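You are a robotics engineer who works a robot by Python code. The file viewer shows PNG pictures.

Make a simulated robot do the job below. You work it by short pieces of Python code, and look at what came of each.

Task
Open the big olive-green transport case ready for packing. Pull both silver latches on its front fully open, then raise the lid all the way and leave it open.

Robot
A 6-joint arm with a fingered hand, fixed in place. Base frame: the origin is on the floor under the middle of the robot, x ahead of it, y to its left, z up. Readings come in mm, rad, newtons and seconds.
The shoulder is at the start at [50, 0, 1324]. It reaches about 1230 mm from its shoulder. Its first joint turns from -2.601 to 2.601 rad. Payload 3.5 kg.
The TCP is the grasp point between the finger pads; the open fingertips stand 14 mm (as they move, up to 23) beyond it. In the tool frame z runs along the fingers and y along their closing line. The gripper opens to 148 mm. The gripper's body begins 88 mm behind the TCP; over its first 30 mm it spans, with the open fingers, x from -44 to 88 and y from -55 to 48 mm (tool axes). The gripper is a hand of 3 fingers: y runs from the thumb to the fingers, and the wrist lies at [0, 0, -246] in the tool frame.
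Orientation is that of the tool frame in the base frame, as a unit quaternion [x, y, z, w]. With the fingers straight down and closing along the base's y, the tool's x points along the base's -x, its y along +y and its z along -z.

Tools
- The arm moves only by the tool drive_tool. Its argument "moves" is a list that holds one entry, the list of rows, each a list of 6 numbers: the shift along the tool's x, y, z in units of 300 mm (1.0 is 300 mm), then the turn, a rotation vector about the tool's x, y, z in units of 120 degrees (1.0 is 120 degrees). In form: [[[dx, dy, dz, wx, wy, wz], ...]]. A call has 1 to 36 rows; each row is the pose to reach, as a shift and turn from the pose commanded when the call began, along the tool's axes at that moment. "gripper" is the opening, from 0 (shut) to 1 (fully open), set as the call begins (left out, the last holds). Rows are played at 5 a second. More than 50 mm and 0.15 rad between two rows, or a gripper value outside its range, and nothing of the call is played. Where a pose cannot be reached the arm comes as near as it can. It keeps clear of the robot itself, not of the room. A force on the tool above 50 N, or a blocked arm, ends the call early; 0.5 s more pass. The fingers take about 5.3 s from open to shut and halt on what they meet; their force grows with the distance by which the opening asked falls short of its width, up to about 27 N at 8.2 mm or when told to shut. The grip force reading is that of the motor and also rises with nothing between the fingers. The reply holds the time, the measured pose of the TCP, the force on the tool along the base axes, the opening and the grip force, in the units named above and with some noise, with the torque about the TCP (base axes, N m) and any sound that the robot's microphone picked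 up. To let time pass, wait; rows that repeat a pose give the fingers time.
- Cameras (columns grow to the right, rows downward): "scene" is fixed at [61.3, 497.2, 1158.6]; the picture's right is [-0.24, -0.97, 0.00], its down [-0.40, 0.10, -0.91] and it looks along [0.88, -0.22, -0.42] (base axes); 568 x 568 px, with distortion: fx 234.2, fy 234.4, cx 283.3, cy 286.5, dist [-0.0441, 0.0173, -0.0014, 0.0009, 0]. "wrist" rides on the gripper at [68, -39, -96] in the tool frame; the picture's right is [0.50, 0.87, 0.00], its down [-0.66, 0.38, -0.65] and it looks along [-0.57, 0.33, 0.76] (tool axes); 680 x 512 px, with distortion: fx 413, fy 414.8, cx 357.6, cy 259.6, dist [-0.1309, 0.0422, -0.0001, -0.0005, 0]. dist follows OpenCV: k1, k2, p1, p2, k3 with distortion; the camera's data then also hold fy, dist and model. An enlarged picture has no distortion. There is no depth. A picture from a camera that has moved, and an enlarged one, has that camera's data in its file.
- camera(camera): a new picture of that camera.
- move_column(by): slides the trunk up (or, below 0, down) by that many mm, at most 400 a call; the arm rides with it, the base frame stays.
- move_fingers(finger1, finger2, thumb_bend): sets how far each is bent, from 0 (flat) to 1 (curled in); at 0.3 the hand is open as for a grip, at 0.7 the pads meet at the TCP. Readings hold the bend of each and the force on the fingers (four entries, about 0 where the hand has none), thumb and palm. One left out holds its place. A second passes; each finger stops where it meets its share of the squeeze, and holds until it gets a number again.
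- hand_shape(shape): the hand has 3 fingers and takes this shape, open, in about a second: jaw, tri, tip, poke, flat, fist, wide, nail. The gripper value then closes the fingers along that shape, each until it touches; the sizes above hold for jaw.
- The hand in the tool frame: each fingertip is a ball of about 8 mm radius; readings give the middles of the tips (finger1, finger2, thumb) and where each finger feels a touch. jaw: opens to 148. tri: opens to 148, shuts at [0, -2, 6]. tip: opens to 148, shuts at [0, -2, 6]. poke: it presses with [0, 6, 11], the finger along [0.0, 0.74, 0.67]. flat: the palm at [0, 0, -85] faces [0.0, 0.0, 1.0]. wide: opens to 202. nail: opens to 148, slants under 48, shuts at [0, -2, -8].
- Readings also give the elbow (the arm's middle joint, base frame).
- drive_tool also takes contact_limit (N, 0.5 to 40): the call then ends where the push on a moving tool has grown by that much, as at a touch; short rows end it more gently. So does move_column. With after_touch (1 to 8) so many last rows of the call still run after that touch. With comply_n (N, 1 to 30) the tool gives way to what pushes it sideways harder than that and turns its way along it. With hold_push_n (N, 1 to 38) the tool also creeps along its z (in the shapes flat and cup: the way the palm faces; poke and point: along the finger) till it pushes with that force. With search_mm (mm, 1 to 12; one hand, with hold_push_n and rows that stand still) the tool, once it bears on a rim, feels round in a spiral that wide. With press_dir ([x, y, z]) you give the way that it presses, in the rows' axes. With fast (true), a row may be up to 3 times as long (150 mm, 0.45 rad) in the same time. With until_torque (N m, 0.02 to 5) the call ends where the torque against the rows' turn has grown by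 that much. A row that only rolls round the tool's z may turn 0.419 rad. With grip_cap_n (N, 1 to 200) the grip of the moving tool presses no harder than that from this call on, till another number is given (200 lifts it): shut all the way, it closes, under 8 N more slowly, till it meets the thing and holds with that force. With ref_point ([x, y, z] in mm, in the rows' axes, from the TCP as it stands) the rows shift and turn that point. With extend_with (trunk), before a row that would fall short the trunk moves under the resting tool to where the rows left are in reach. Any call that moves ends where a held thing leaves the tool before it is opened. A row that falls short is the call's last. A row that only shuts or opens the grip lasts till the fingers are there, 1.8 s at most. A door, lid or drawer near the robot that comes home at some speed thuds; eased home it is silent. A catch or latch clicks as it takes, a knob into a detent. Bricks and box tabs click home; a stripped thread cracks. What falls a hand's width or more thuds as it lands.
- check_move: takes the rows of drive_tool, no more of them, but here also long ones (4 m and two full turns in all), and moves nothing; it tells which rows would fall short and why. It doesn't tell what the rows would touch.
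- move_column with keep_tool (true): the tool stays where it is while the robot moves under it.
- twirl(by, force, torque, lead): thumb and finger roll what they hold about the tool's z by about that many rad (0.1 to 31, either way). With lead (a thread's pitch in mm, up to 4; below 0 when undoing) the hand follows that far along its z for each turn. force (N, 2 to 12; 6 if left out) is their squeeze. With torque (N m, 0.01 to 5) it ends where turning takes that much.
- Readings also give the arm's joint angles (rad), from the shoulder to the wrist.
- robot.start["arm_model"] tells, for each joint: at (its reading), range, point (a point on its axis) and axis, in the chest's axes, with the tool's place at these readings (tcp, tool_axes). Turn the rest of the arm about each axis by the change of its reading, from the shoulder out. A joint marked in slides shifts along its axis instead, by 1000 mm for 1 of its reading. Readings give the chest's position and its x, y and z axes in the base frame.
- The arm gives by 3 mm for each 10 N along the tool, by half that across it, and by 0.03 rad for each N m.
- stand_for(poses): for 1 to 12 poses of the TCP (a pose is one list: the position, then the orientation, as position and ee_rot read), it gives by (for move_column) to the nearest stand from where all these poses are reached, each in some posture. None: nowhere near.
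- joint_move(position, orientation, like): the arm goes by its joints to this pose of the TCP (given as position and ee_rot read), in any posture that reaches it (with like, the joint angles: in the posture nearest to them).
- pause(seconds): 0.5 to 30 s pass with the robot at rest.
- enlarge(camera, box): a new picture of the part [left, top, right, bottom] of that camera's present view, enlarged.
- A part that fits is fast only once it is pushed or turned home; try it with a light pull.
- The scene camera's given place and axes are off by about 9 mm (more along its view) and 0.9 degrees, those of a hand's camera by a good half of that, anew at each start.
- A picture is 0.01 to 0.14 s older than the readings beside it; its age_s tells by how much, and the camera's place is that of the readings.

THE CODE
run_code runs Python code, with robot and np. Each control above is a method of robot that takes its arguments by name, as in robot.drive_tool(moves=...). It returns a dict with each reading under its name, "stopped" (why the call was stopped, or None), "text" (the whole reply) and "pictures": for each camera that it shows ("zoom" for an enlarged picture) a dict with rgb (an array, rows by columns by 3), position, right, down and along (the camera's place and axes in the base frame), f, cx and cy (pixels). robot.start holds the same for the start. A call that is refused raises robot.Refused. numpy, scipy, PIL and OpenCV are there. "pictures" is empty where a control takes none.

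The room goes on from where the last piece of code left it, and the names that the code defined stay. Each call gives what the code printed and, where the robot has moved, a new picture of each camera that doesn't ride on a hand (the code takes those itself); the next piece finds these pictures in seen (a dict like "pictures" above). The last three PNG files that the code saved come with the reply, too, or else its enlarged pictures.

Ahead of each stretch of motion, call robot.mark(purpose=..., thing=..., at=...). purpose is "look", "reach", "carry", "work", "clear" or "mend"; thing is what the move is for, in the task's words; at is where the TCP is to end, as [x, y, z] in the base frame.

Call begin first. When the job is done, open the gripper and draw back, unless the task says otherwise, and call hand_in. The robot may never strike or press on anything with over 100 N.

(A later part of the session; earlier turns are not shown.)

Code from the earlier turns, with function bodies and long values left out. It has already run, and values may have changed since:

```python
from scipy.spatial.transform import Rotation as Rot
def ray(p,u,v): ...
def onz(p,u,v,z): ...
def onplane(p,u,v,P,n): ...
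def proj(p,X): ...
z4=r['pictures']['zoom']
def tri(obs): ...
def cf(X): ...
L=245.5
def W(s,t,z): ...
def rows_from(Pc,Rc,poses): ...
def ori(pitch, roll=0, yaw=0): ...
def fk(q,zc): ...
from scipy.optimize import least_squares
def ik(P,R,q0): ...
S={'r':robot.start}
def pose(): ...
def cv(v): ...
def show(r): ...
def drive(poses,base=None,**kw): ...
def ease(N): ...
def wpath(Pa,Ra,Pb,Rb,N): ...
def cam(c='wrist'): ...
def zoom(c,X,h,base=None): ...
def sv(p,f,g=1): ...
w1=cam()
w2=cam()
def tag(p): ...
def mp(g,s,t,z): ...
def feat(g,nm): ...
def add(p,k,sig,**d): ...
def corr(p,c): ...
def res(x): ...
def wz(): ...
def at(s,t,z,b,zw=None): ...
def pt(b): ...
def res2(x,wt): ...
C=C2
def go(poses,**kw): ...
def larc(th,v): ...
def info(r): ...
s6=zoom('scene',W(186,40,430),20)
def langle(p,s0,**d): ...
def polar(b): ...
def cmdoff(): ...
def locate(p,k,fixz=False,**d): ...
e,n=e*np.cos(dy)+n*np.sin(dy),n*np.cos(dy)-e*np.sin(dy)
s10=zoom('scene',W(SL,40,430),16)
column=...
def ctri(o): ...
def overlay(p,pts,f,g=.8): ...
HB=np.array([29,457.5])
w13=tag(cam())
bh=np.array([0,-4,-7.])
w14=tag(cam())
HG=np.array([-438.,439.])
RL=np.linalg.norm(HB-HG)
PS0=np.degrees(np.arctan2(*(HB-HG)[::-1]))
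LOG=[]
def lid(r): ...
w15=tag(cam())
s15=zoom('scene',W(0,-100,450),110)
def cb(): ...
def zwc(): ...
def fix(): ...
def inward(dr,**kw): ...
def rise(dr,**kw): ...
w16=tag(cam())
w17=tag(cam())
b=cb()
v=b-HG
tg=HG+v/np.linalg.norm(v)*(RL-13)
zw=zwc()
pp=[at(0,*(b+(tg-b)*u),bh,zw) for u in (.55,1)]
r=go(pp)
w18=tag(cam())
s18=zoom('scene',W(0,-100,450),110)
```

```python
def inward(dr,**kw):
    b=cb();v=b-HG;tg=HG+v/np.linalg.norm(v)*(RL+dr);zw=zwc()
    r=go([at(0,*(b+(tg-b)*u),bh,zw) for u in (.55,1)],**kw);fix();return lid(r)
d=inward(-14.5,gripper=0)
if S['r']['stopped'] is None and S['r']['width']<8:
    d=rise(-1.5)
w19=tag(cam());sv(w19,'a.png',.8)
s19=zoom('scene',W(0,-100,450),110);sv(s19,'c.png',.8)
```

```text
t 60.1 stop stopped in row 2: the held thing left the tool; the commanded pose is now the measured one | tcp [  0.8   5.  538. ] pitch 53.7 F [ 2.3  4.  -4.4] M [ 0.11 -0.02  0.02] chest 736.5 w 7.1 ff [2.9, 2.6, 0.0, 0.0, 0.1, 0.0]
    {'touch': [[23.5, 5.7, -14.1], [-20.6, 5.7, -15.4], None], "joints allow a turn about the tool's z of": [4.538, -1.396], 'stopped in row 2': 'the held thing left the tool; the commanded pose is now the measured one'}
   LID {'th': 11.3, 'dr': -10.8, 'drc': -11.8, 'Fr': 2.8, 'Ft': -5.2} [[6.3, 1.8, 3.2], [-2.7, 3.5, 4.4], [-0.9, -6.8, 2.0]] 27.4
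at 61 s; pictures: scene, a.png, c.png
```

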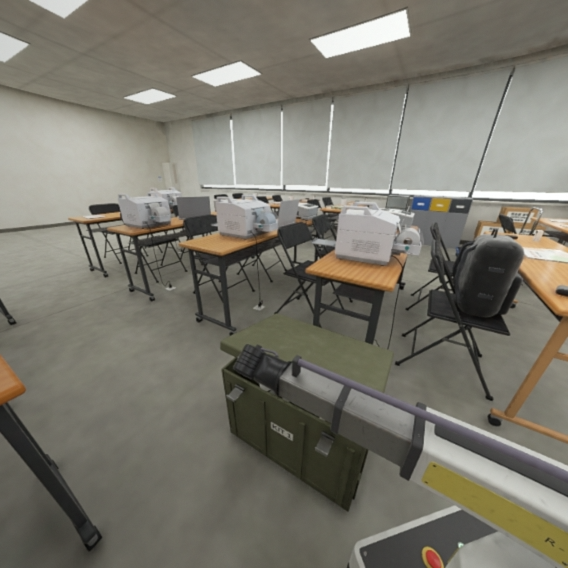

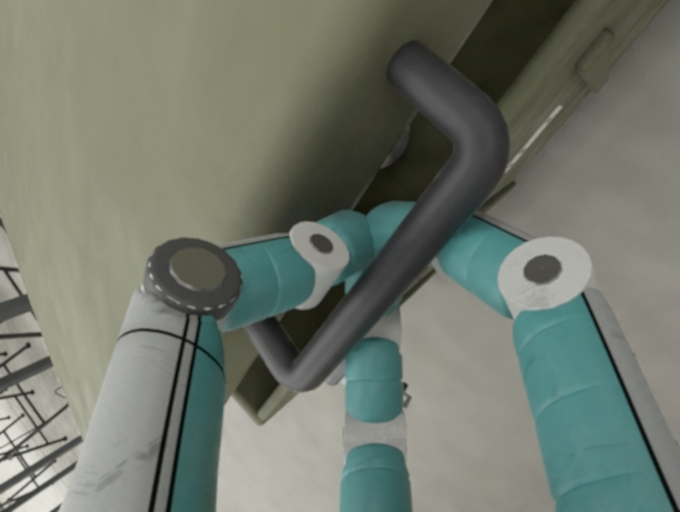

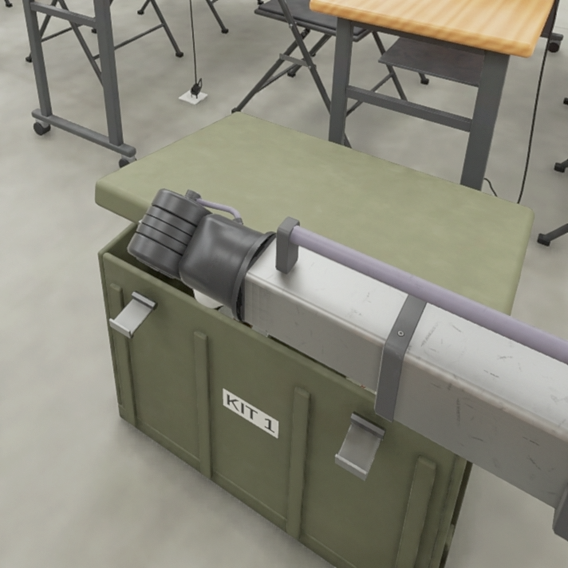

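```python
d=rise(-1)
w20=tag(cam());sv(w20,'a.png',.8)
if S['r']['stopped'] is None and d['Ft']<-2:
    dr0=d['drc']+min(0,d['Fr']+1)/3.3;print('dr0',dr0)
    d=inward(dr0-13)
w21=tag(cam());sv(w21,'b.png',.8)
s21=zoom('scene',W(0,-100,450),110);sv(s21,'c.png',.8)
```

```text
rise 39.2
t 61.6 stop the held thing left the tool; the commanded pose is now the measured one | tcp [  0.4   5.  540.7] pitch 53.7 F [ 0.4  4.8 -5.5] M [ 0.13 -0.07 -0.02] chest 738.2 w 9.6 ff [3.4, 2.6, 0.0, 0.0, 0.1, 0.0]
    {'touch': [[23.1, 4.8, -11.7], [-19.7, 6.2, -11.8], None]}
   cmd [  1.1   4.3 540.7] est [  1.1   4.3 540.7]
   LID {'th': 11.6, 'dr': -10.1, 'drc': -10.7, 'Fr': 3.3, 'Ft': -6.5} [[6.3, 1.8, 3.2], [-2.3, 3.1, 2.7], [-0.9, -6.8, 2.0]] 27.1
at 62 s; pictures: scene, a.png, b.png, c.png
```

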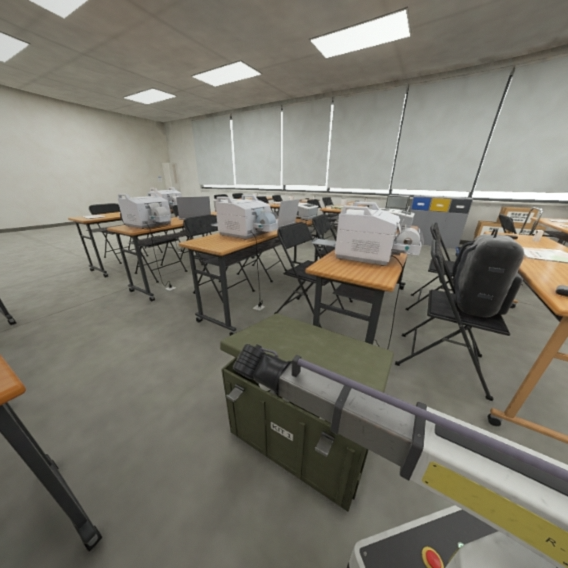

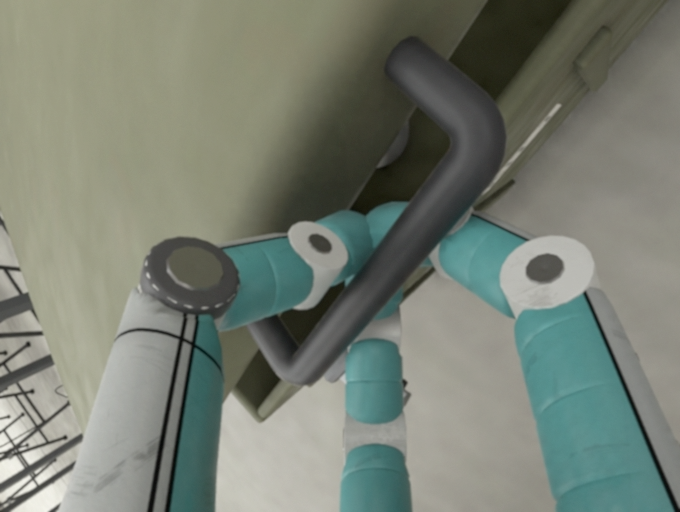

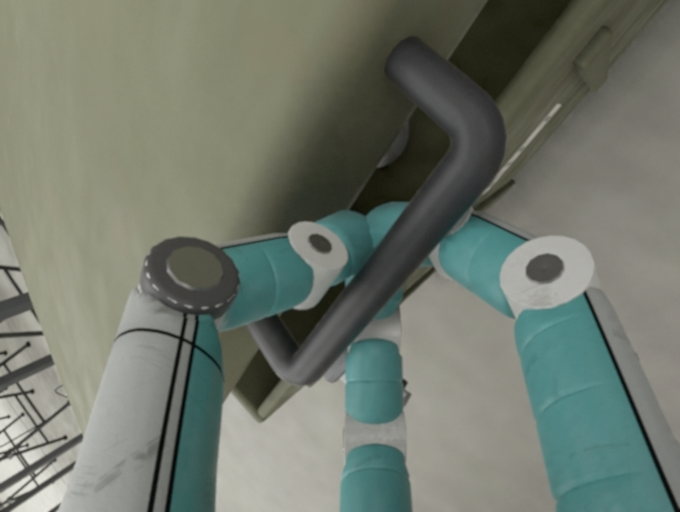

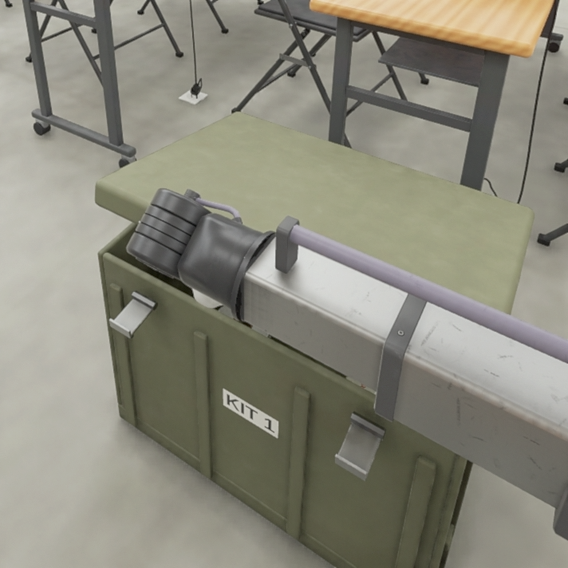

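```python
d=rise(-1)
print(S['r']['text'])
w20=tag(cam());sv(w20,'a.png',.8)
```

```text
rise 35.2
t 62.7 stop None | tcp [  0.5  -0.4 575. ] pitch 53.8 F [-0.4 -8.4 -9. ] M [-0.08 -0.06  0.  ] chest 775.3 w 5.5 ff [0.2, 0.3, 0.1, 0.1, 0.0, 0.0]
    {'touch': [None, [-18.8, 3.1, -10.4], None]}
   cmd [  1.1   4.3 576. ] est [  1.2   4.  576.4]
   LID {'th': 15.9, 'dr': -5.8, 'drc': -1.0, 'Fr': -10.8, 'Ft': -5.9} [[6.4, 1.0, 3.7], [-3.5, 1.6, 4.7], [-0.1, -7.7, 2.9]] 26.7
time_s: 62.7
position: [632.1, 358.3, 575.0]
ee_rot: [-0.36, 0.88, -0.287, 0.118]
wrist_force: [6.2, -5.7, -9.0]
moment: [0.1, 0.02, 0.0]
width: 5.5
grip_force: 26.7
shape: jaw
bend: [0.71, 0.72, 0.68]
finger forces: [0.2, 0.3, 0.1, 0.1, 0.0, 0.0]
fingertips: [[6.4, 1.0, 3.7], [-3.5, 1.6, 4.7], [-0.1, -7.7, 2.9]]
touch: [-, [-18.8, 3.1, -10.4], -]
joint angles: [-0.768, 0.0, 0.112, 0.112, -0.632, -1.56, -1.58]
elbow: [456.2, 393.1, 774.0]
trunk travel left (down, up): [-289.0, 681.0]
chest position: [1.1, -0.2, 775.3]
chest axes: [[1.0, -0.0018, -0.0009], [0.0018, 1.0, -0.0001], [0.0009, 0.0001, 1.0]]
at 63 s; pictures: scene, a.png
```

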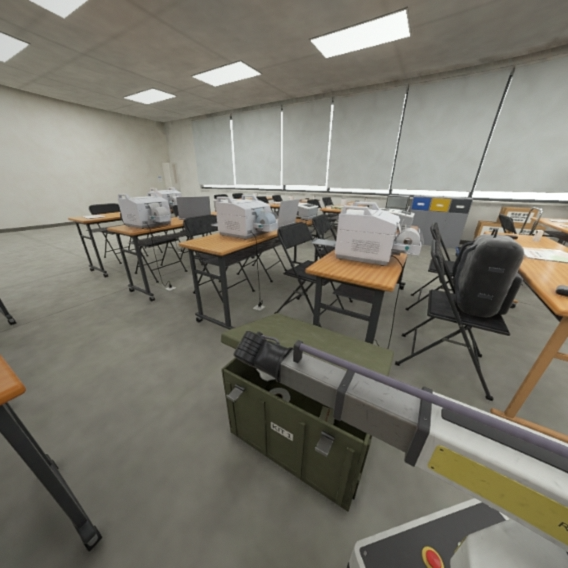

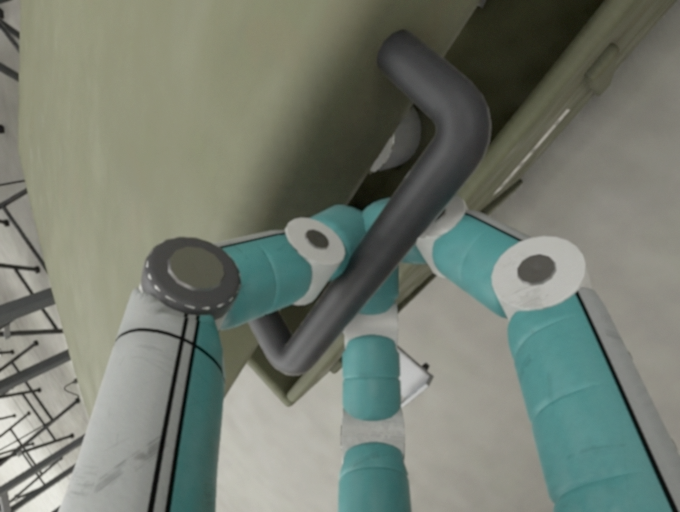

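```python
def steps(zgoal,nmax):
    global d,dr0
    for i in range(nmax):
        if zwc()>zgoal-8: return True
        dr0=d['drc']+min(0,d['Fr']+1)/3.0 if d['Fr']<-2 else d['drc']+1
        print('-- step',i,'dr0',round(dr0,1))
        d=inward(dr0-12)
        if S['r']['grip_force']<15 or d['drc']>dr0-6: d=inward(dr0-12,gripper=0)
        if d['Ft']>-1.5 or d['Fr']>20 or S['r']['grip_force']<15: return False
        for k in range(3):
            d=rise(dr0+2.5)
            if S['r']['stopped'] is None or 'held' not in S['r']['stopped'] or S['r']['grip_force']<15 or d['Fr']<-4: break
        if d['Ft']>-1.5 or d['Fr']<-24 or d['drc']<dr0-4: return False
    return True
print(steps(950,3))
w21=tag(cam());sv(w21,'b.png',.8)
s21=zoom('scene',W(0,-100,500),120);sv(s21,'c.png',.8)
```

```text
-- step 0 dr0 -4.3
t 64.1 stop stopped in row 2: the held thing left the tool; the commanded pose is now the measured one | tcp [ -1.6  -6.  571.6] pitch 55.4 F [ 0.1  4.  -4.5] M [ 0.08 -0.06 -0.02] chest 774.6 w 5.0 ff [3.5, 2.2, 0.1, 0.1, 0.0, 0.1]
    {'touch': [[23.4, 5.4, -15.6], [-21.1, 6.2, -15.6], None], "joints allow a turn about the tool's z of": [4.538, -1.396], 'stopped in row 2': 'the held thing left the tool; the commanded pose is now the measured one'}
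   LID {'th': 15.7, 'dr': -12.4, 'drc': -13.7, 'Fr': 2.4, 'Ft': -5.5} [[6.4, 1.0, 3.7], [-2.6, 2.6, 4.7], [-0.5, -7.2, 2.7]] 26.9
rise 34.6
t 65.2 stop None | tcp [ -1.  -10.1 606.3] pitch 55.4 F [-1.1 -5.6 -7.9] M [-0.04 -0.02  0.01] chest 811.2 w 9.4 ff [0.0, 0.0, 0.1, 0.1, 21.3, 0.0]
    {'touch': [None, None, [0.3, -7.9, -2.5]]}
   cmd [ -0.4  -7.4 606.3] est [ -0.2  -7.6 607.1]
   LID {'th': 20.0, 'dr': -4.3, 'drc': -1.8, 'Fr': -8.2, 'Ft': -5.2} [[5.6, 1.3, 3.1], [-4.1, 1.3, 3.0], [-0.1, -10.2, 3.0]] 27.1
-- step 1 dr0 -4.2
t 66.8 stop stopped in row 2: the held thing left the tool; the commanded pose is now the measured one | tcp [ -1.1 -18.1 602.2] pitch 57.9 F [ 1.6  4.3 -3.8] M [ 0.05 -0.02  0.02] chest 811.0 w 5.6 ff [2.7, 2.5, 0.0, 0.1, 0.0, 0.1]
    {'touch': [[22.7, 5.0, -13.6], [-21.1, 4.8, -15.1], None], "joints allow a turn about the tool's z of": [4.538, -1.222], 'stopped in row 2': 'the held thing left the tool; the commanded pose is now the measured one'}
   LID {'th': 19.9, 'dr': -13.6, 'drc': -13.1, 'Fr': 2.6, 'Ft': -5.1} [[6.1, 2.1, 3.5], [-3.2, 2.5, 3.4], [-0.3, -7.5, 3.7]] 27.3
rise 28.4
t 67.8 stop None | tcp [ -0.8 -21.6 631.9] pitch 57.9 F [-0.5 -6.9 -8.9] M [-0.05 -0.02  0.02] chest 839.9 w 12.4 ff [0.0, 0.1, 0.1, 0.1, 21.4, 0.1]
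    {'touch': [None, None, [-0.5, -9.2, -3.0]]}
   cmd [ -0.4 -17.4 630.3] est [ -0.9 -17.6 630.5]
   LID {'th': 23.5, 'dr': -4.7, 'drc': -1.7, 'Fr': -10.0, 'Ft': -5.0} [[6.4, 1.1, 2.1], [-3.3, 1.3, 3.5], [0.4, -9.8, 3.2]] 27.4
-- step 2 dr0 -4.7
t 69.4 stop stopped in row 2: the held thing left the tool; the commanded pose is now the measured one | tcp [ -0.7 -28.3 623.8] pitch 60.7 F [ 0.6  3.3 -4.1] M [0.05 0.01 0.01] chest 836.8 w 6.4 ff [1.7, 2.9, 0.1, 0.0, 0.1, 0.0]
    {'touch': [[23.0, 5.2, -14.3], [-21.4, 4.8, -16.7], None], "joints allow a turn about the tool's z of": [4.538, -1.222], 'stopped in row 2': 'the held thing left the tool; the commanded pose is now the measured one'}
   LID {'th': 22.9, 'dr': -14.6, 'drc': -14.9, 'Fr': 1.3, 'Ft': -5.1} [[5.5, 1.6, 2.9], [-4.4, 1.9, 3.8], [0.0, -6.7, 2.8]] 27.3
rise 28.2
t 70.6 stop None | tcp [ -0.2 -32.4 653.7] pitch 60.7 F [ 0.2 -8.6 -9.1] M [-0.08  0.    0.02] chest 868.6 w 11.5 ff [0.0, 0.0, 0.0, 0.0, 21.1, 0.0]
    {'touch': [None, None, [-0.4, -8.8, -2.5]]}
   cmd [ -0.3 -28.5 651.8] est [ -0.8 -28.2 652. ]
   LID {'th': 26.5, 'dr': -4.7, 'drc': -2.2, 'Fr': -11.9, 'Ft': -3.9} [[5.7, 1.1, 2.7], [-3.9, 0.2, 2.6], [0.6, -9.5, 2.8]] 27.6
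True
at 71 s; pictures: scene, b.png, c.png
```

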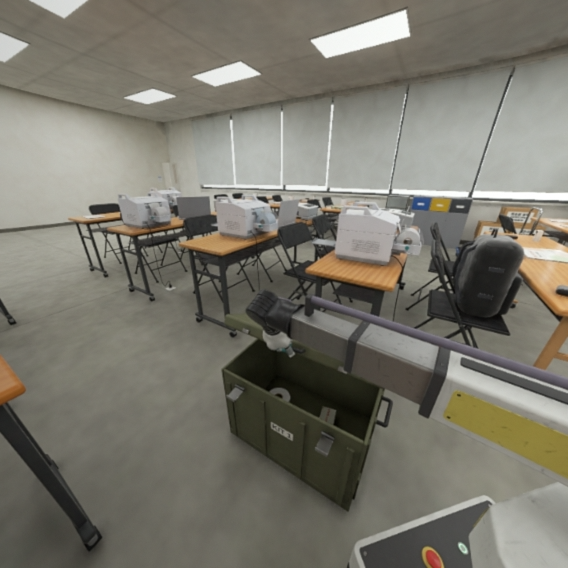

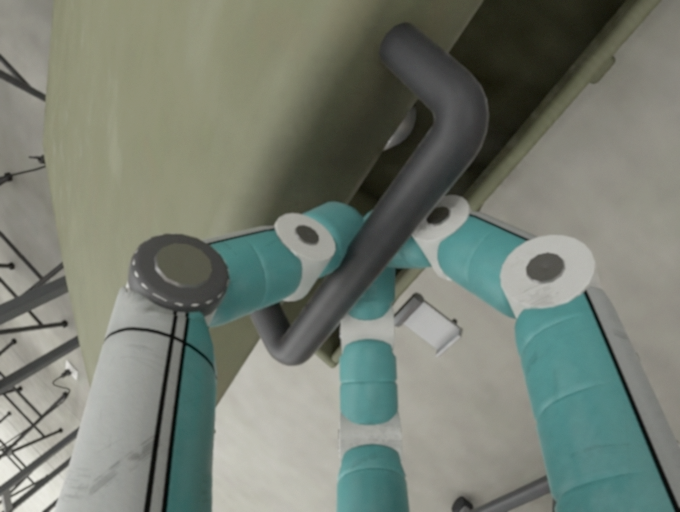

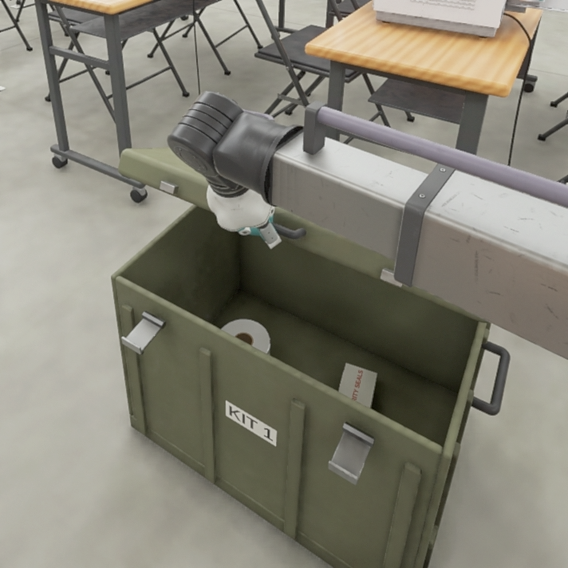

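```python
def inward(dr,**kw):
    b=cb();z=b[1]-2;tg=np.array([HG[0]+np.sqrt((RL+dr-1.5)**2-(z-HG[1])**2),z]);zw=zwc()
    r=go([at(0,*(b+(tg-b)*u),bh,zw) for u in (.55,1)],**kw);fix();return lid(r)
print(steps(965,5))
w22=tag(cam());sv(w22,'b.png',.8)
s22=zoom('scene',W(0,-100,550),120);sv(s22,'c.png',.8)
```

```text
-- step 0 dr0 -5.8
t 72.2 stop stopped in row 2: the held thing left the tool; the commanded pose is now the measured one | tcp [  0.2 -42.8 650.1] pitch 61.7 F [ 0.6  4.  -3.1] M [0.09 0.01 0.05] chest 867.5 w 6.1 ff [1.6, 2.9, 0.1, 0.1, 0.0, 0.1]
    {'touch': [[23.2, 5.9, -15.9], [-22.3, 6.1, -17.3], None], "joints allow a turn about the tool's z of": [4.538, -1.222], 'stopped in row 2': 'the held thing left the tool; the commanded pose is now the measured one'}
   LID {'th': 26.8, 'dr': -15.7, 'drc': -15.9, 'Fr': 2.0, 'Ft': -4.6} [[5.2, 2.1, 2.5], [-3.5, 1.6, 4.8], [-0.2, -7.4, 3.1]] 27.0
rise 24.9
t 73.2 stop None | tcp [ -0.5 -47.  677.1] pitch 61.9 F [ -0.1  -5.4 -10.8] M [-0.06  0.01  0.02] chest 893.3 w 6.8 ff [0.1, 0.1, 0.0, 0.1, 22.3, 0.0]
    {'touch': [None, None, [-0.6, -6.4, -1.1]]}
   cmd [ -0.1 -43.3 675.4] est [ -0.2 -43.9 674.9]
   LID {'th': 29.9, 'dr': -5.5, 'drc': -3.3, 'Fr': -10.4, 'Ft': -6.2} [[6.4, 0.9, 2.6], [-3.9, 0.7, 3.9], [0.1, -9.0, 3.8]] 27.3
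-- step 1 dr0 -6.4
t 74.8 stop stopped in row 2: the held thing left the tool; the commanded pose is now the measured one | tcp [ -0.2 -58.1 672.8] pitch 62.6 F [0.6 5.9 0.5] M [ 0.06 -0.01  0.03] chest 891.0 w 5.7 ff [2.1, 3.0, 0.1, 0.0, 0.0, 0.0]
    {'touch': [[23.8, 6.8, -16.5], [-21.6, 6.0, -17.1], None], "joints allow a turn about the tool's z of": [4.712, -1.222], 'stopped in row 2': 'the held thing left the tool; the commanded pose is now the measured one'}
   LID {'th': 30.2, 'dr': -17.3, 'drc': -17.7, 'Fr': 5.2, 'Ft': -2.7} [[6.4, 2.3, 4.0], [-4.1, 2.7, 4.8], [0.6, -6.2, 3.7]] 27.0
rise 24.8
t 75.7 stop the held thing left the tool; the commanded pose is now the measured one | tcp [  0.  -56.2 679.7] pitch 62.7 F [ 0.7  4.1 -4.3] M [ 0.06 -0.    0.  ] chest 899.3 w 4.7 ff [1.8, 2.4, 0.1, 0.0, 0.0, 0.0]
    {'touch': [[21.3, 3.7, -11.5], [-19.2, 4.1, -11.1], None]}
   cmd [ -0.7 -58.7 681.4] est [ -0.7 -58.7 681.4]
   LID {'th': 30.8, 'dr': -12.0, 'drc': -13.1, 'Fr': 1.1, 'Ft': -5.8} [[6.4, 2.3, 4.0], [-3.4, 2.1, 5.4], [1.1, -7.2, 2.5]] 26.6
rise 16.3
t 76.6 stop None | tcp [ -0.9 -63.7 697.2] pitch 62.7 F [  0.1  -6.9 -11.4] M [-0.05 -0.05  0.02] chest 915.7 w 4.5 ff [0.0, 0.4, 0.1, 0.0, 0.0, 0.1]
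    {'touch': [None, [-19.3, 2.3, -10.0], None]}
   cmd [ -0.7 -58.7 697.8] est [ -0.5 -58.2 698.2]
   LID {'th': 33.2, 'dr': -8.3, 'drc': -3.9, 'Fr': -12.3, 'Ft': -5.3} [[5.8, 0.8, 4.0], [-3.4, 2.1, 5.4], [0.3, -8.8, 4.3]] 27.4
-- step 2 dr0 -7.7
t 77.5 stop None | tcp [ -0.3 -73.3 696.7] pitch 63.9 F [-1.6 10.8  1.9] M [ 0.09 -0.02  0.05] chest 917.8 w 4.2 ff [2.7, 3.8, 0.1, 0.0, 0.0, 0.1]
    {'touch': [[23.1, 6.0, -16.6], [-22.0, 6.5, -16.5], None], "joints allow a turn about the tool's z of": [4.712, -1.222]}
   LID {'th': 33.9, 'dr': -16.5, 'drc': -21.2, 'Fr': 9.9, 'Ft': -4.8} [[6.0, 2.7, 3.3], [-3.7, 4.0, 4.7], [-0.6, -6.2, 3.0]] 27.2
rise 26.2
t 78.4 stop None | tcp [  1.3 -83.9 720.9] pitch 63.8 F [  1.4  -7.4 -11.4] M [-0.08 -0.01  0.01] chest 942.9 w 3.7 ff [0.0, 0.6, 0.0, 0.1, 0.0, 0.1]
    {'touch': [None, [-19.3, 2.5, -9.8], None]}
   cmd [ -0.  -78.4 721.9] est [  0.9 -77.9 722.1]
   LID {'th': 37.1, 'dr': -10.1, 'drc': -5.2, 'Fr': -12.9, 'Ft': -4.2} [[6.0, 2.7, 3.3], [-4.6, 1.8, 5.2], [-0.1, -8.6, 4.0]] 26.9
-- step 3 dr0 -9.1
t 79.2 stop None | tcp [ -1.2 -94.  721.5] pitch 64.7 F [-2.4 11.7  3.8] M [ 0.12 -0.02  0.04] chest 943.1 w 4.4 ff [2.5, 3.5, 0.0, 0.0, 0.0, 0.0]
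    {'touch': [[24.1, 5.7, -16.6], [-22.2, 6.5, -16.3], None], "joints allow a turn about the tool's z of": [4.712, -1.222]}
   LID {'th': 38.0, 'dr': -17.5, 'drc': -22.6, 'Fr': 11.4, 'Ft': -4.7} [[5.9, 3.0, 3.8], [-3.8, 3.3, 5.1], [-0.2, -6.0, 2.4]] 27.2
rise 24.1
t 80.2 stop None | tcp [   0.8 -103.   744.3] pitch 64.6 F [  1.8  -6.7 -10.4] M [-0.05 -0.04 -0.03] chest 965.6 w 3.6 ff [0.1, 0.8, 0.0, 0.0, 0.0, 0.1]
    {'touch': [None, [-18.6, 3.1, -9.9], None], 'the hand was carried 10.0 mm aside': ''}
   cmd [ -0.  -99.3 744. ] est [  1.1 -99.  744.2]
   LID {'th': 40.9, 'dr': -9.1, 'drc': -6.6, 'Fr': -12.0, 'Ft': -3.0} [[6.2, 1.5, 3.8], [-4.5, 2.2, 5.3], [-0.7, -7.4, 3.4]] 27.1
True
at 80 s; pictures: scene, b.png, c.png
```

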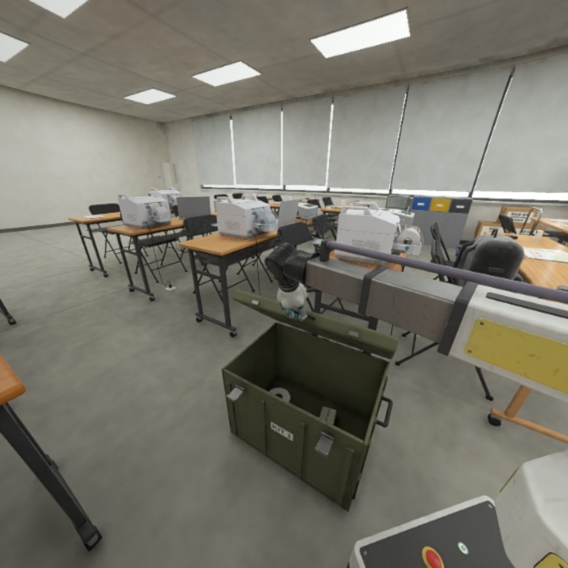

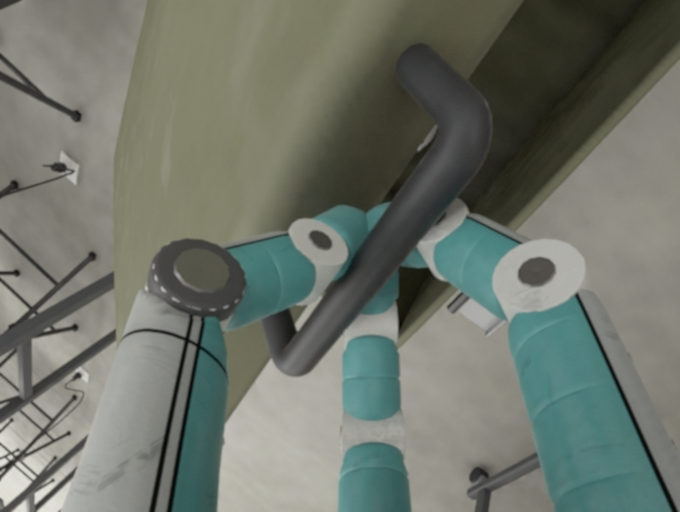

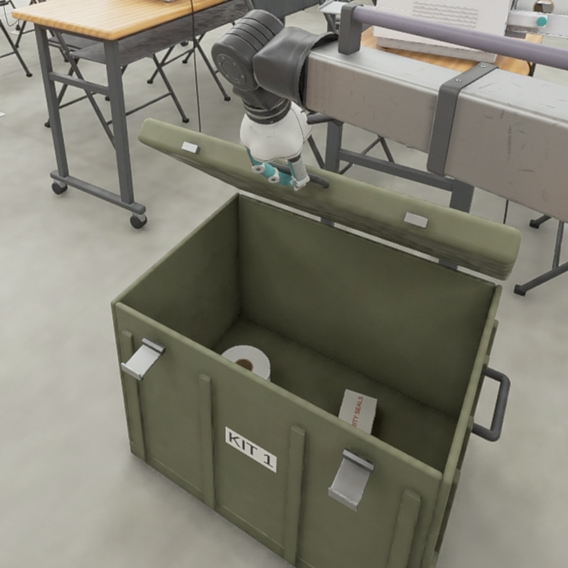

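```python
sb=cam('scene')
s22a=zoom('scene',W(220,-430,450),25,sb);sv(s22a,'a.png',.6)
kp=lambda s,th,t=10,z=446: W(s,*(HG+Rot.from_rotvec([0,0,np.radians(th)]).as_matrix()[:2,:2]@(np.array([t,z])-HG)))
s22b=zoom('scene',kp(186,41),20,sb);sv(s22b,'b.png',.8)
s22c=zoom('scene',kp(-186,41),16,sb);sv(s22c,'c.png',.8)
V=np.array([b for b,bc,F in LOG if F@((b-HG)/np.linalg.norm(b-HG))<-7]);print(V)
V=np.r_[V,[[29.3,458.1]]]
f=least_squares(lambda x:np.linalg.norm(V-x[:2],axis=1)-x[2],[-438,439,467]);print(f.x,f.fun)
```

```text
[[  25.648  498.276]
 [  12.799  549.593]
 [   0.482  583.012]
 [  -9.425  614.334]
 [ -21.224  639.955]
 [ -32.515  661.762]
 [ -47.239  685.159]
 [ -64.048  705.255]
 [ -84.351  728.947]
 [-103.624  752.34 ]]
[-432.477  426.199  462.792] [ 0.968 -0.735 -2.311  0.206  0.695  1.384  1.393 -0.611 -1.437  0.362  0.085]
at 80 s; pictures: a.png, b.png, c.png
```

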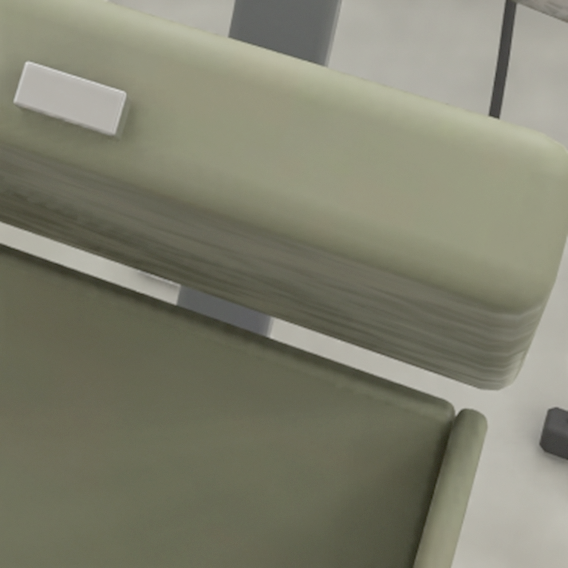

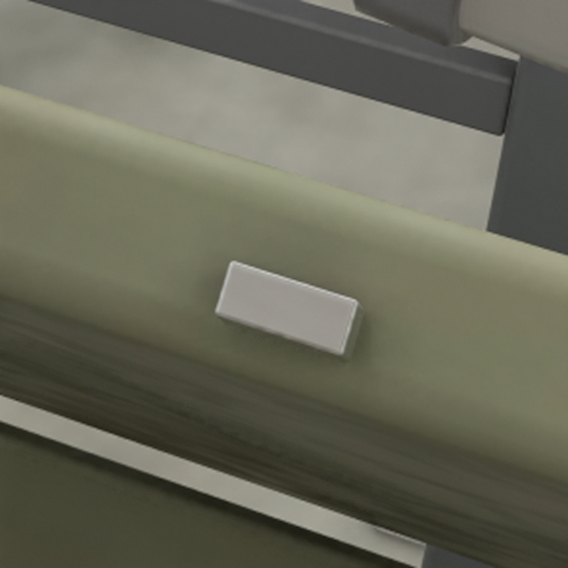

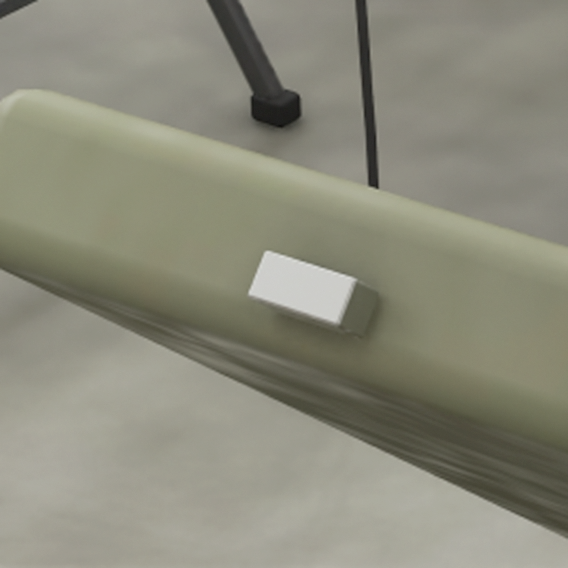

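```python
print('back R',cf(onz(corr(s22a,C),487,413,436)),'back L',cf(onz(corr(s22,C),238,193,436)))
print('front R',cf(onz(corr(s22,C),452,479,436)),'front L',cf(onz(corr(s22,C),112,302,436)))
for nm,s_,(pa,ua),(pb,ub) in [('L TL',-204,(s10,(300,115)),(s22c,(266,251))),('L TR',-168,(s10,(386,163)),(s22c,(355,279))),('L BR',-168,(s10,(387,197)),(s22c,(339,326))),('R TL',168,(s6,(277,85)),(s22b,(233,261)))]:
    a=cf(onplane(corr(pa,C),*ua,W(0,12,0),n));b=cf(onplane(corr(pb,C),*ub,W(a[0],0,0),e))
    print(nm,a,b,np.linalg.norm(a[1:]-HG),np.linalg.norm(b[1:]-HG),np.degrees(np.arctan2(*(b[1:]-HG)[::-1])-np.arctan2(*(a[1:]-HG)[::-1])))
# where the bar sits in the hand
def barfit(p,cR,cL):
    q=corr(p,C);P,R=p['P'],p['R']
    f=least_squares(lambda x:np.r_[proj(q,P+R@(x+[50,0,0]))-cR,proj(q,P+R@(x-[50,0,0]))-cL],[0,-4,-7]);return f.x.round(1),cf(P+R@f.x).round(1),round(np.linalg.norm(cf(P+R@f.x)[1:]-HG)-RL,1)
print(barfit(w13,(455,103),(286,342)),barfit(w14,(468,116),(291,360)),barfit(w15,(466,116),(290,359)),barfit(w17,(467,117),(289,361)),barfit(w22,(476,122),(292,367)),sep='\n')
```

```text
back R [ 297.435 -422.706  436.   ] back L [-301.154 -419.086  436.   ]
front R [302.584  -8.293 436.   ] front L [-296.625    1.679  436.   ]
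L TL [-201.88    12.     454.133] [-201.88  -111.572  740.217] 450.2543807320735 444.16967964474225 40.77372310737486
L TR [-173.566   12.     453.651] [-173.566 -110.441  741.066] 450.23845279715704 445.5773759589781 40.816572570135854
L BR [-174.287   12.     441.846] [-174.287 -104.394  730.732] 450.0089989568145 443.171171295892 40.80667394359683
R TL [172.617  12.    457.737] [ 172.617 -115.437  737.934] 450.3898982815747 439.7822529876413 40.43840357426263
(array([-0.4, -6.6,  0.6]), array([ -0.1,  27.8, 457.1]), np.float64(-1.2))
(array([-0.7, -3.5, -6.9]), array([ -0.3,  28.6, 457.7]), np.float64(-0.4))
(array([-1. , -4.5, -5.5]), array([ -1. ,  24.3, 497.5]), np.float64(-1.3))
(array([-1.4, -6.1, -7.5]), array([ -0.4,  11.5, 551.3]), np.float64(-4.1))
(array([-0.6, -3.1, -9.3]), array([   0.2, -101.9,  754. ]), np.float64(-6.7))
at 80 s; pictures: none, as the robot has not moved
```

```python
HG=np.array([-427.,434.]);HB=np.array([28.6,457.7]);RL=np.linalg.norm(HB-HG);PS0=np.degrees(np.arctan2(*(HB-HG)[::-1]))
bh=np.array([0,-3.5,-9.])
def harc(th,dr=0): a=np.radians(th+PS0);return HG+(RL+dr)*np.array([np.cos(a),np.sin(a)])
def cpol(): v=cb()-HG;return np.degrees(np.arctan2(v[1],v[0]))-PS0,np.linalg.norm(v)-RL
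def swing(th1,dr1,vmax=2.5,**kw):
    for k in range(6):
        th0,dr0=cpol()
        if th0>th1-1: break
        ths=[];th=th0;v=.7
        while th<th1-1e-6:
            th=min(th1,th+min(v,vmax));v+=.3;ths.append(th)
        zw=zwc()
        pp=[at(0,*harc(t,dr0+(dr1-dr0)*min(1,(i+1)/2)),bh,zw) for i,t in enumerate(ths)]
        kk=dict(kw)
        if S['r']['grip_force']<15: kk['gripper']=0
        r=go(pp,**kk)
        if any('out of reach' in x for x in r): S['cmd']=None
        fix();d=lid(r)
        if r['stopped'] is None or 'held' not in r['stopped'] or abs(d['Fr'])>20: break
        if np.hypot(d['Fr'],d['Ft'])<1.2 and d['th']<70: break
    return d
lid(S['r']);print(cpol(),zwc(),wz())
d=swing(68,-1.5)
w23=tag(cam());sv(w23,'b.png',.8)
s23=zoom('scene',pose()[0],25);sv(s23,'c.png',.8)
```

```text
LID {'th': 41.6, 'dr': -0.4, 'drc': 2.0, 'Fr': -12.0, 'Ft': -2.7} [[6.2, 1.5, 3.8], [-4.5, 2.2, 5.3], [-0.7, -7.4, 3.4]] 27.1
(np.float64(41.25089221263638), np.float64(2.0196135466609917)) 966.1699281985332 965.1
t 83.2 stop stopped in row 14: the held thing left the tool; the commanded pose is now the measured one | tcp [   1.7 -285.2  857. ] pitch 26.2 F [ 0.7  1.  -3. ] M [ 0.04 -0.03 -0.01] chest 966.4 w 3.6 ff [1.3, 1.2, 0.1, 0.0, 0.1, 0.0]
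    {'touch': [[24.5, 5.2, -15.7], [-22.4, 5.0, -16.9], None], "joints allow a turn about the tool's z of": [4.712, -1.222], 'stopped in row 14': 'the held thing left the tool; the commanded pose is now the measured one'}
   LID {'th': 68.0, 'dr': -1.2, 'drc': -1.7, 'Fr': -2.5, 'Ft': -1.9} [[6.2, 1.5, 3.8], [-4.5, 2.2, 5.3], [-0.1, -7.5, 2.9]] 27.4
at 83 s; pictures: scene, b.png, c.png
```

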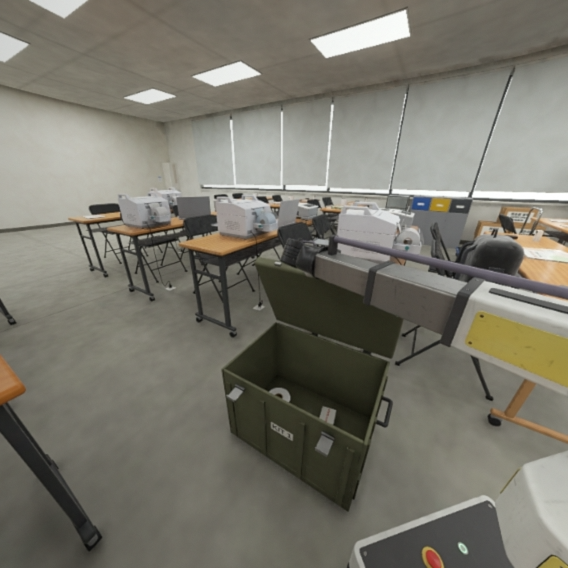

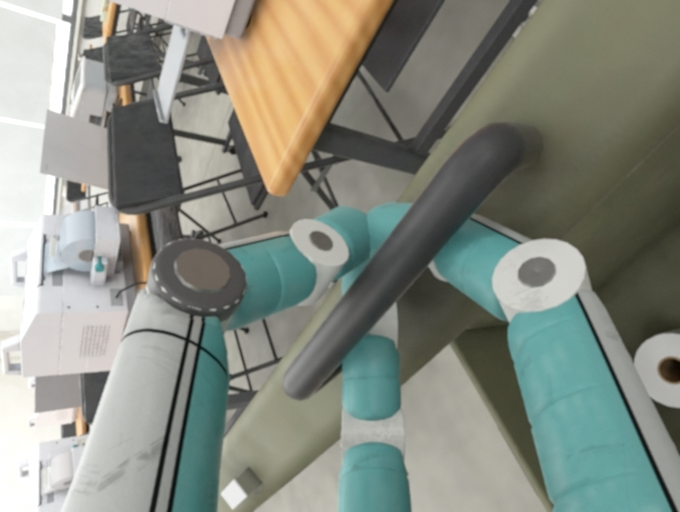

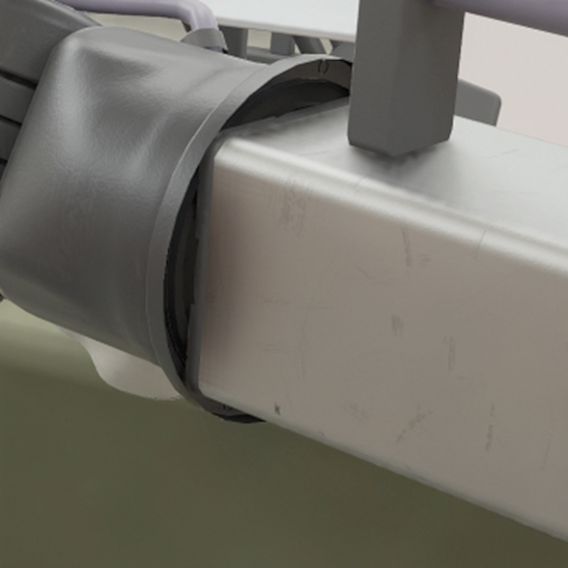

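```python
print(barfit(w23,(487,143),(296,386)))
d=swing(92,-0.5)
w24=tag(cam());sv(w24,'b.png',.8)
s24=zoom('scene',W(0,-250,600),120);sv(s24,'c.png',.8)
```

```text
(array([ -2.1,  -0.9, -16.5]), array([  -0.4, -270.8,  865.1]), np.float64(2.3))
t 86.2 stop None | tcp [  -0.1 -474.8  881.1] pitch 20.1 F [ 0.8 -0.5  2.9] M [-0.06 -0.01 -0.01] chest 966.5 w 13.6 ff [0.4, 2.3, 0.1, 0.2, 0.1, 0.0]
    {'touch': [[21.5, 16.0, -7.1], [-20.9, 17.0, -6.1], None], "joints allow a turn about the tool's z of": [4.712, -1.222]}
   LID {'th': 92.1, 'dr': -0.9, 'drc': -0.5, 'Fr': 2.9, 'Ft': 0.2} [[7.0, -0.8, 0.7], [-5.6, -1.3, 2.2], [0.1, -10.8, 3.2]] 21.8
at 87 s; pictures: scene, b.png, c.png
```

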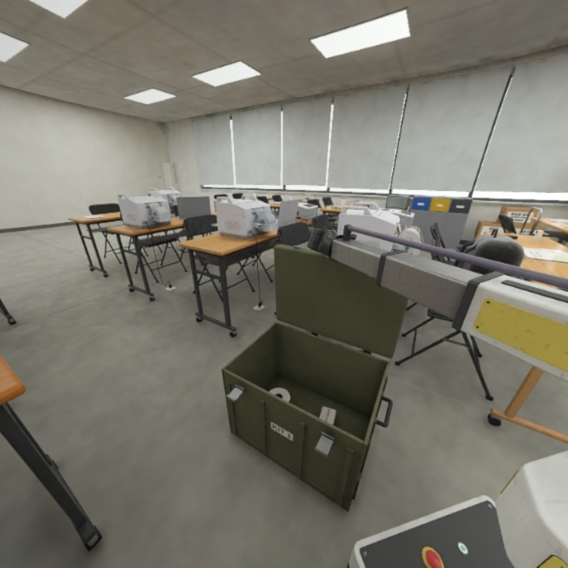

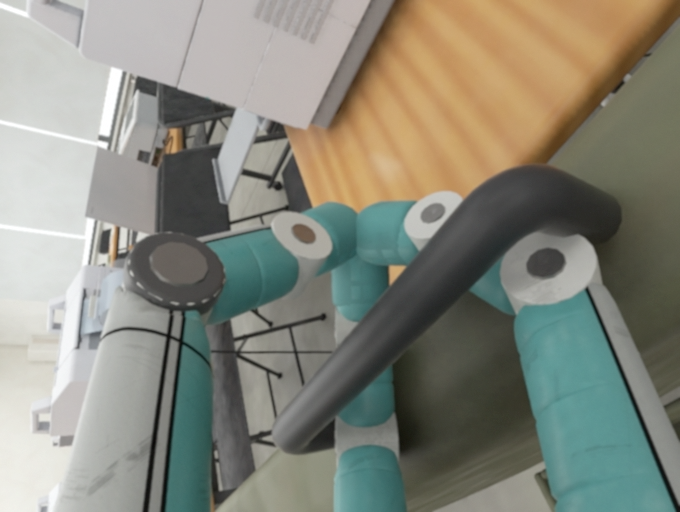

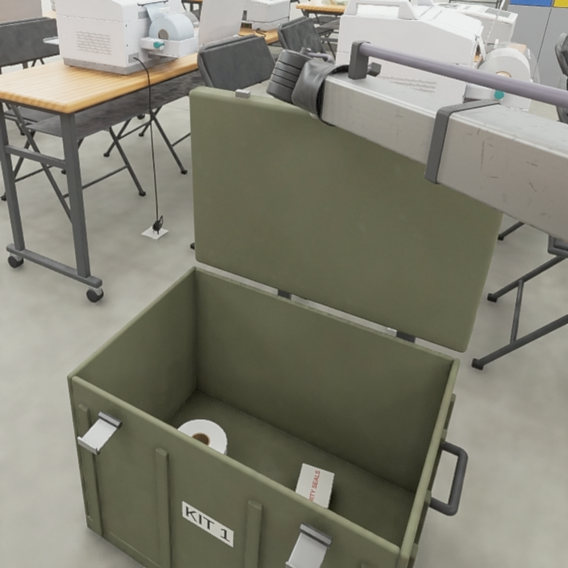

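```python
print(barfit(w24,(520,190),(285,440)))
print('printer foot',ctri([(z4,241,166),(w24,322,126),(w23,238,38),(w1,283,74)]))
print('desk corner',ctri([(z4,157,200),(w23,277,194),(w2,138,127)]))
for uv in ((241,166),(386,188),(403,250)): print(cf(onz(corr(z4,C),*uv,712)))
q=corr(s24,C);b=cf(onplane(q,242,93,W(-187,0,0),e));v=b[1:]-HG;print(b,np.linalg.norm(v),np.degrees(np.arctan2(v[1],v[0]))-1.8)
```

```text
(array([ -1.1,  -3.9, -37.4]), array([  -1.3, -441. ,  897.6]), np.float64(7.6))
printer foot (array([-133.2, -844.7,  722.4]), array([4.4, 1. , 1.5, 4.3]))
desk corner (array([-213. , -588. ,  703.9]), array([3. , 2.3, 0.7]))
[-147.282 -872.952  712.   ]
[ 156.673 -892.185  712.   ]
[ 235.06  -583.913  712.   ]
[-187.    -421.859  879.181] 445.21093455042785 87.5384100699336
at 87 s; pictures: none, as the robot has not moved
```

```python
d=swing(113,2.5,vmax=1.0,contact_limit=5)
w25=tag(cam());sv(w25,'b.png',.8)
s25=zoom('scene',W(0,-250,600),120);sv(s25,'c.png',.8)
```

```text
t 93.6 stop stopped in row 14: the force on the tool changed by as much as was asked; the commanded pose now lies on the row's line, as far along as the tool got | tcp [  -0.3 -576.6  864.1] pitch 24.5 F [-0.1 -4.2  3.9] M [-0.07  0.    0.  ] chest 964.6 w 14.5 ff [0.1, 0.0, 0.0, 0.0, 0.0, 0.0]
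    {"joints allow a turn about the tool's z of": [4.887, -1.047], 'stopped in row 14': "the force on the tool changed by as much as was asked; the commanded pose now lies on the row's line, as far along as the tool got"}
   LID {'th': 105.1, 'dr': 3.6, 'drc': 2.4, 'Fr': 5.0, 'Ft': 2.8} [[5.2, -3.8, 0.5], [-3.5, -4.1, 2.1], [-0.3, -13.6, 3.1]] 26.9
at 94 s; pictures: scene, b.png, c.png
```

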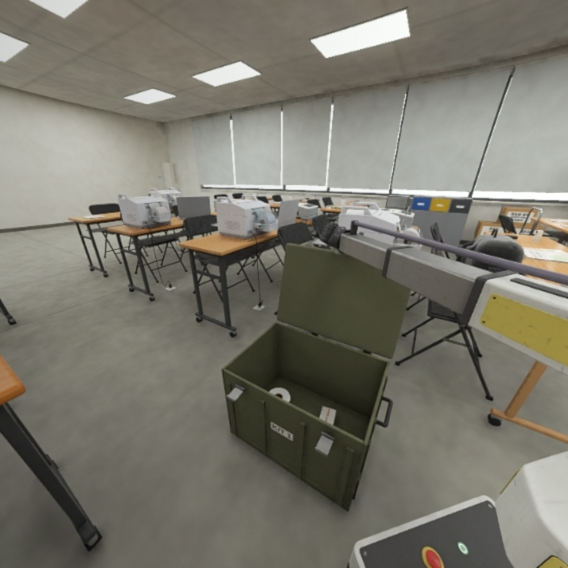

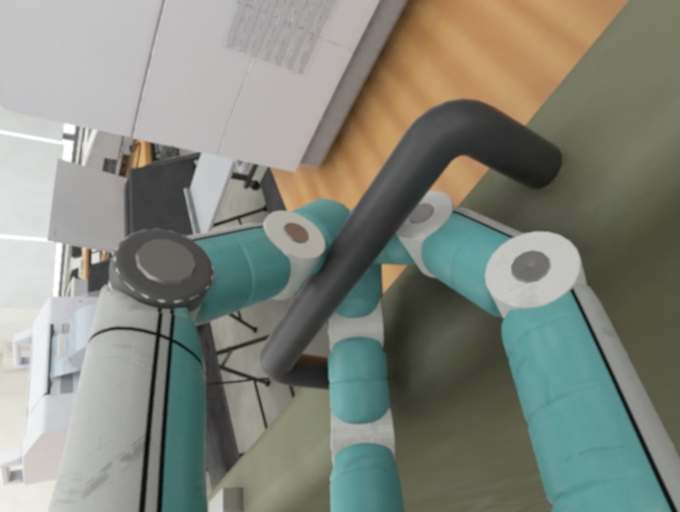

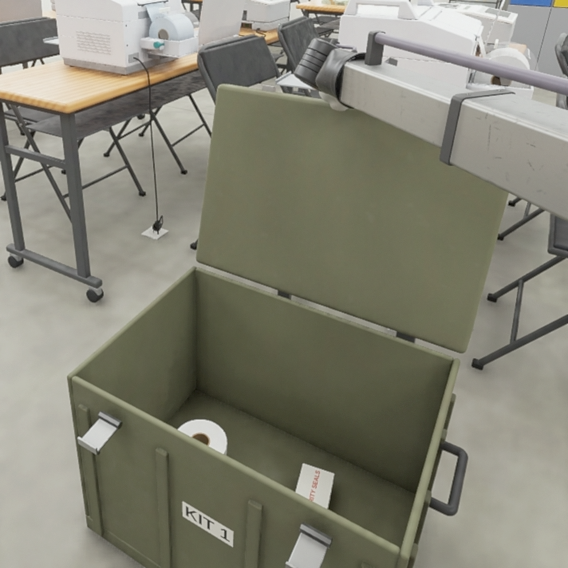

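```python
print(barfit(w25,(445,118),(276,366)))
d=swing(113,7,vmax=0.8,contact_limit=6)
w26=tag(cam());sv(w26,'b.png',.8)
s26=zoom('scene',W(0,-250,600),120);sv(s26,'c.png',.8)
```

```text
(array([ -3.2,  -8.2, -10.9]), array([  -3.5, -570.1,  876. ]), np.float64(8.4))
t 95.6 stop stopped in row 5: the held thing left the tool; the commanded pose is now the measured one | tcp [   0.1 -600.3  858.4] pitch 25.9 F [-0.3 -1.6  9.2] M [-0.39  0.02 -0.06] chest 964.7 w 0.1 ff [5.3, 4.0, 0.0, 0.0, 0.0, 0.0]
    {'touch': [[32.5, 27.2, -36.9], [-33.4, 27.4, -36.6], None], "joints allow a turn about the tool's z of": [4.887, -1.047], 'stopped in row 5': 'the held thing left the tool; the commanded pose is now the measured one'}
   LID {'th': 108.1, 'dr': 6.3, 'drc': 6.0, 'Fr': 9.1, 'Ft': -1.9} [[6.7, 2.1, 6.5], [-6.7, 2.0, 7.5], [0.7, -9.9, 6.8]] 15.3
t 96.8 stop stopped in row 3: the force on the tool changed by as much as was asked; the commanded pose now lies on the row's line, as far along as the tool got | tcp [   0.4 -609.1  853. ] pitch 27.6 F [-2.9 -5.4 21.4] M [-0.91 -0.01 -0.02] chest 965.0 w 0.1 ff [11.2, 10.9, 0.0, 0.0, 0.0, 0.1]
    {'touch': [[33.1, 26.3, -37.5], [-33.5, 25.3, -37.6], None], "joints allow a turn about the tool's z of": [4.887, -1.047], 'stopped in row 3': "the force on the tool changed by as much as was asked; the commanded pose now lies on the row's line, as far along as the tool got"}
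   LID {'th': 109.4, 'dr': 4.9, 'drc': 7.8, 'Fr': 21.9, 'Ft': -3.1} [[6.2, -1.2, 5.6], [-7.6, -0.4, 7.3], [-0.3, -11.4, 6.1]] 3.0
at 97 s; pictures: scene, b.png, c.png
```

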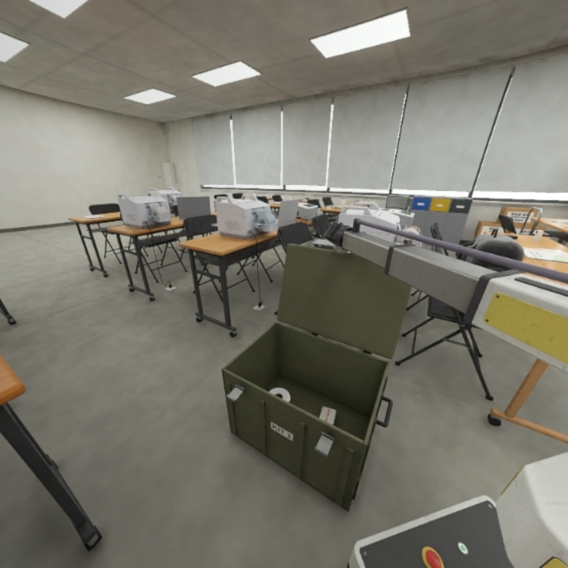

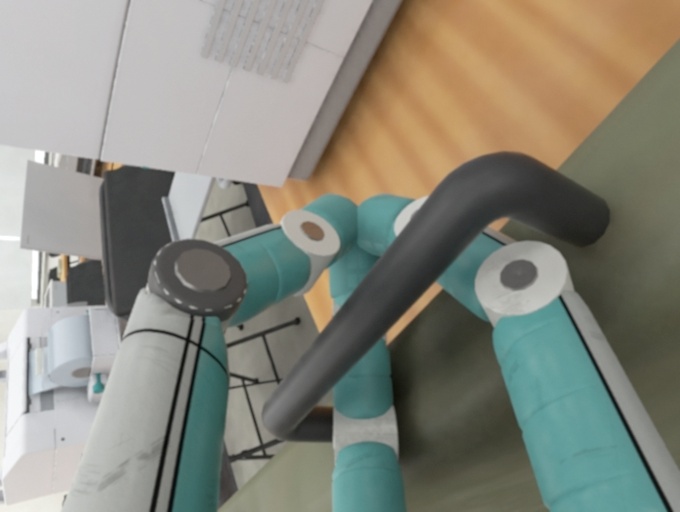

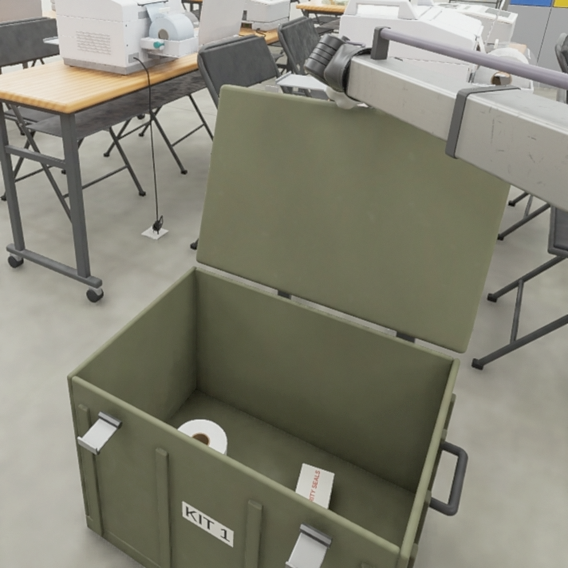

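```python
bf=barfit(w26,(500,175),(278,426));print(bf)
print([pt(t) for t in S['r']['touch'][:2]], zwc(), wz(), cv(cmdoff()))
for p_,uv in ((s24,(192,89)),(s25,(218,85)),(s26,(221,85))):
    b=cf(onplane(corr(p_,C),*uv,W(-303,0,0),e));v=b[1:]-np.array([-433,436]);print(b,np.linalg.norm(v),np.degrees(np.arctan2(v[1],v[0])))
s26a=zoom('scene',W(250,-520,700),45);sv(s26a,'a.png',.8)
s26b=zoom('scene',W(-280,-540,800),35);sv(s26b,'b.png',.8)
```

```text
(array([ -0.6,  -4.8, -31.9]), array([  -0.2, -583.1,  872.1]), np.float64(8.8))
[array([  33.67 , -563.79 ,  847.223]), array([ -32.934, -563.936,  847.894])] 969.6344426777107 964.5 [-0.269 -0.912  2.767]
[-303.    -417.459  871.891] 436.1683803925912 87.95803540278744
[-303.    -521.973  858.442] 431.7096322720395 101.89363042069691
[-303.    -535.103  855.692] 431.9337243305137 103.67337495314374
at 97 s; pictures: scene, a.png, b.png
```

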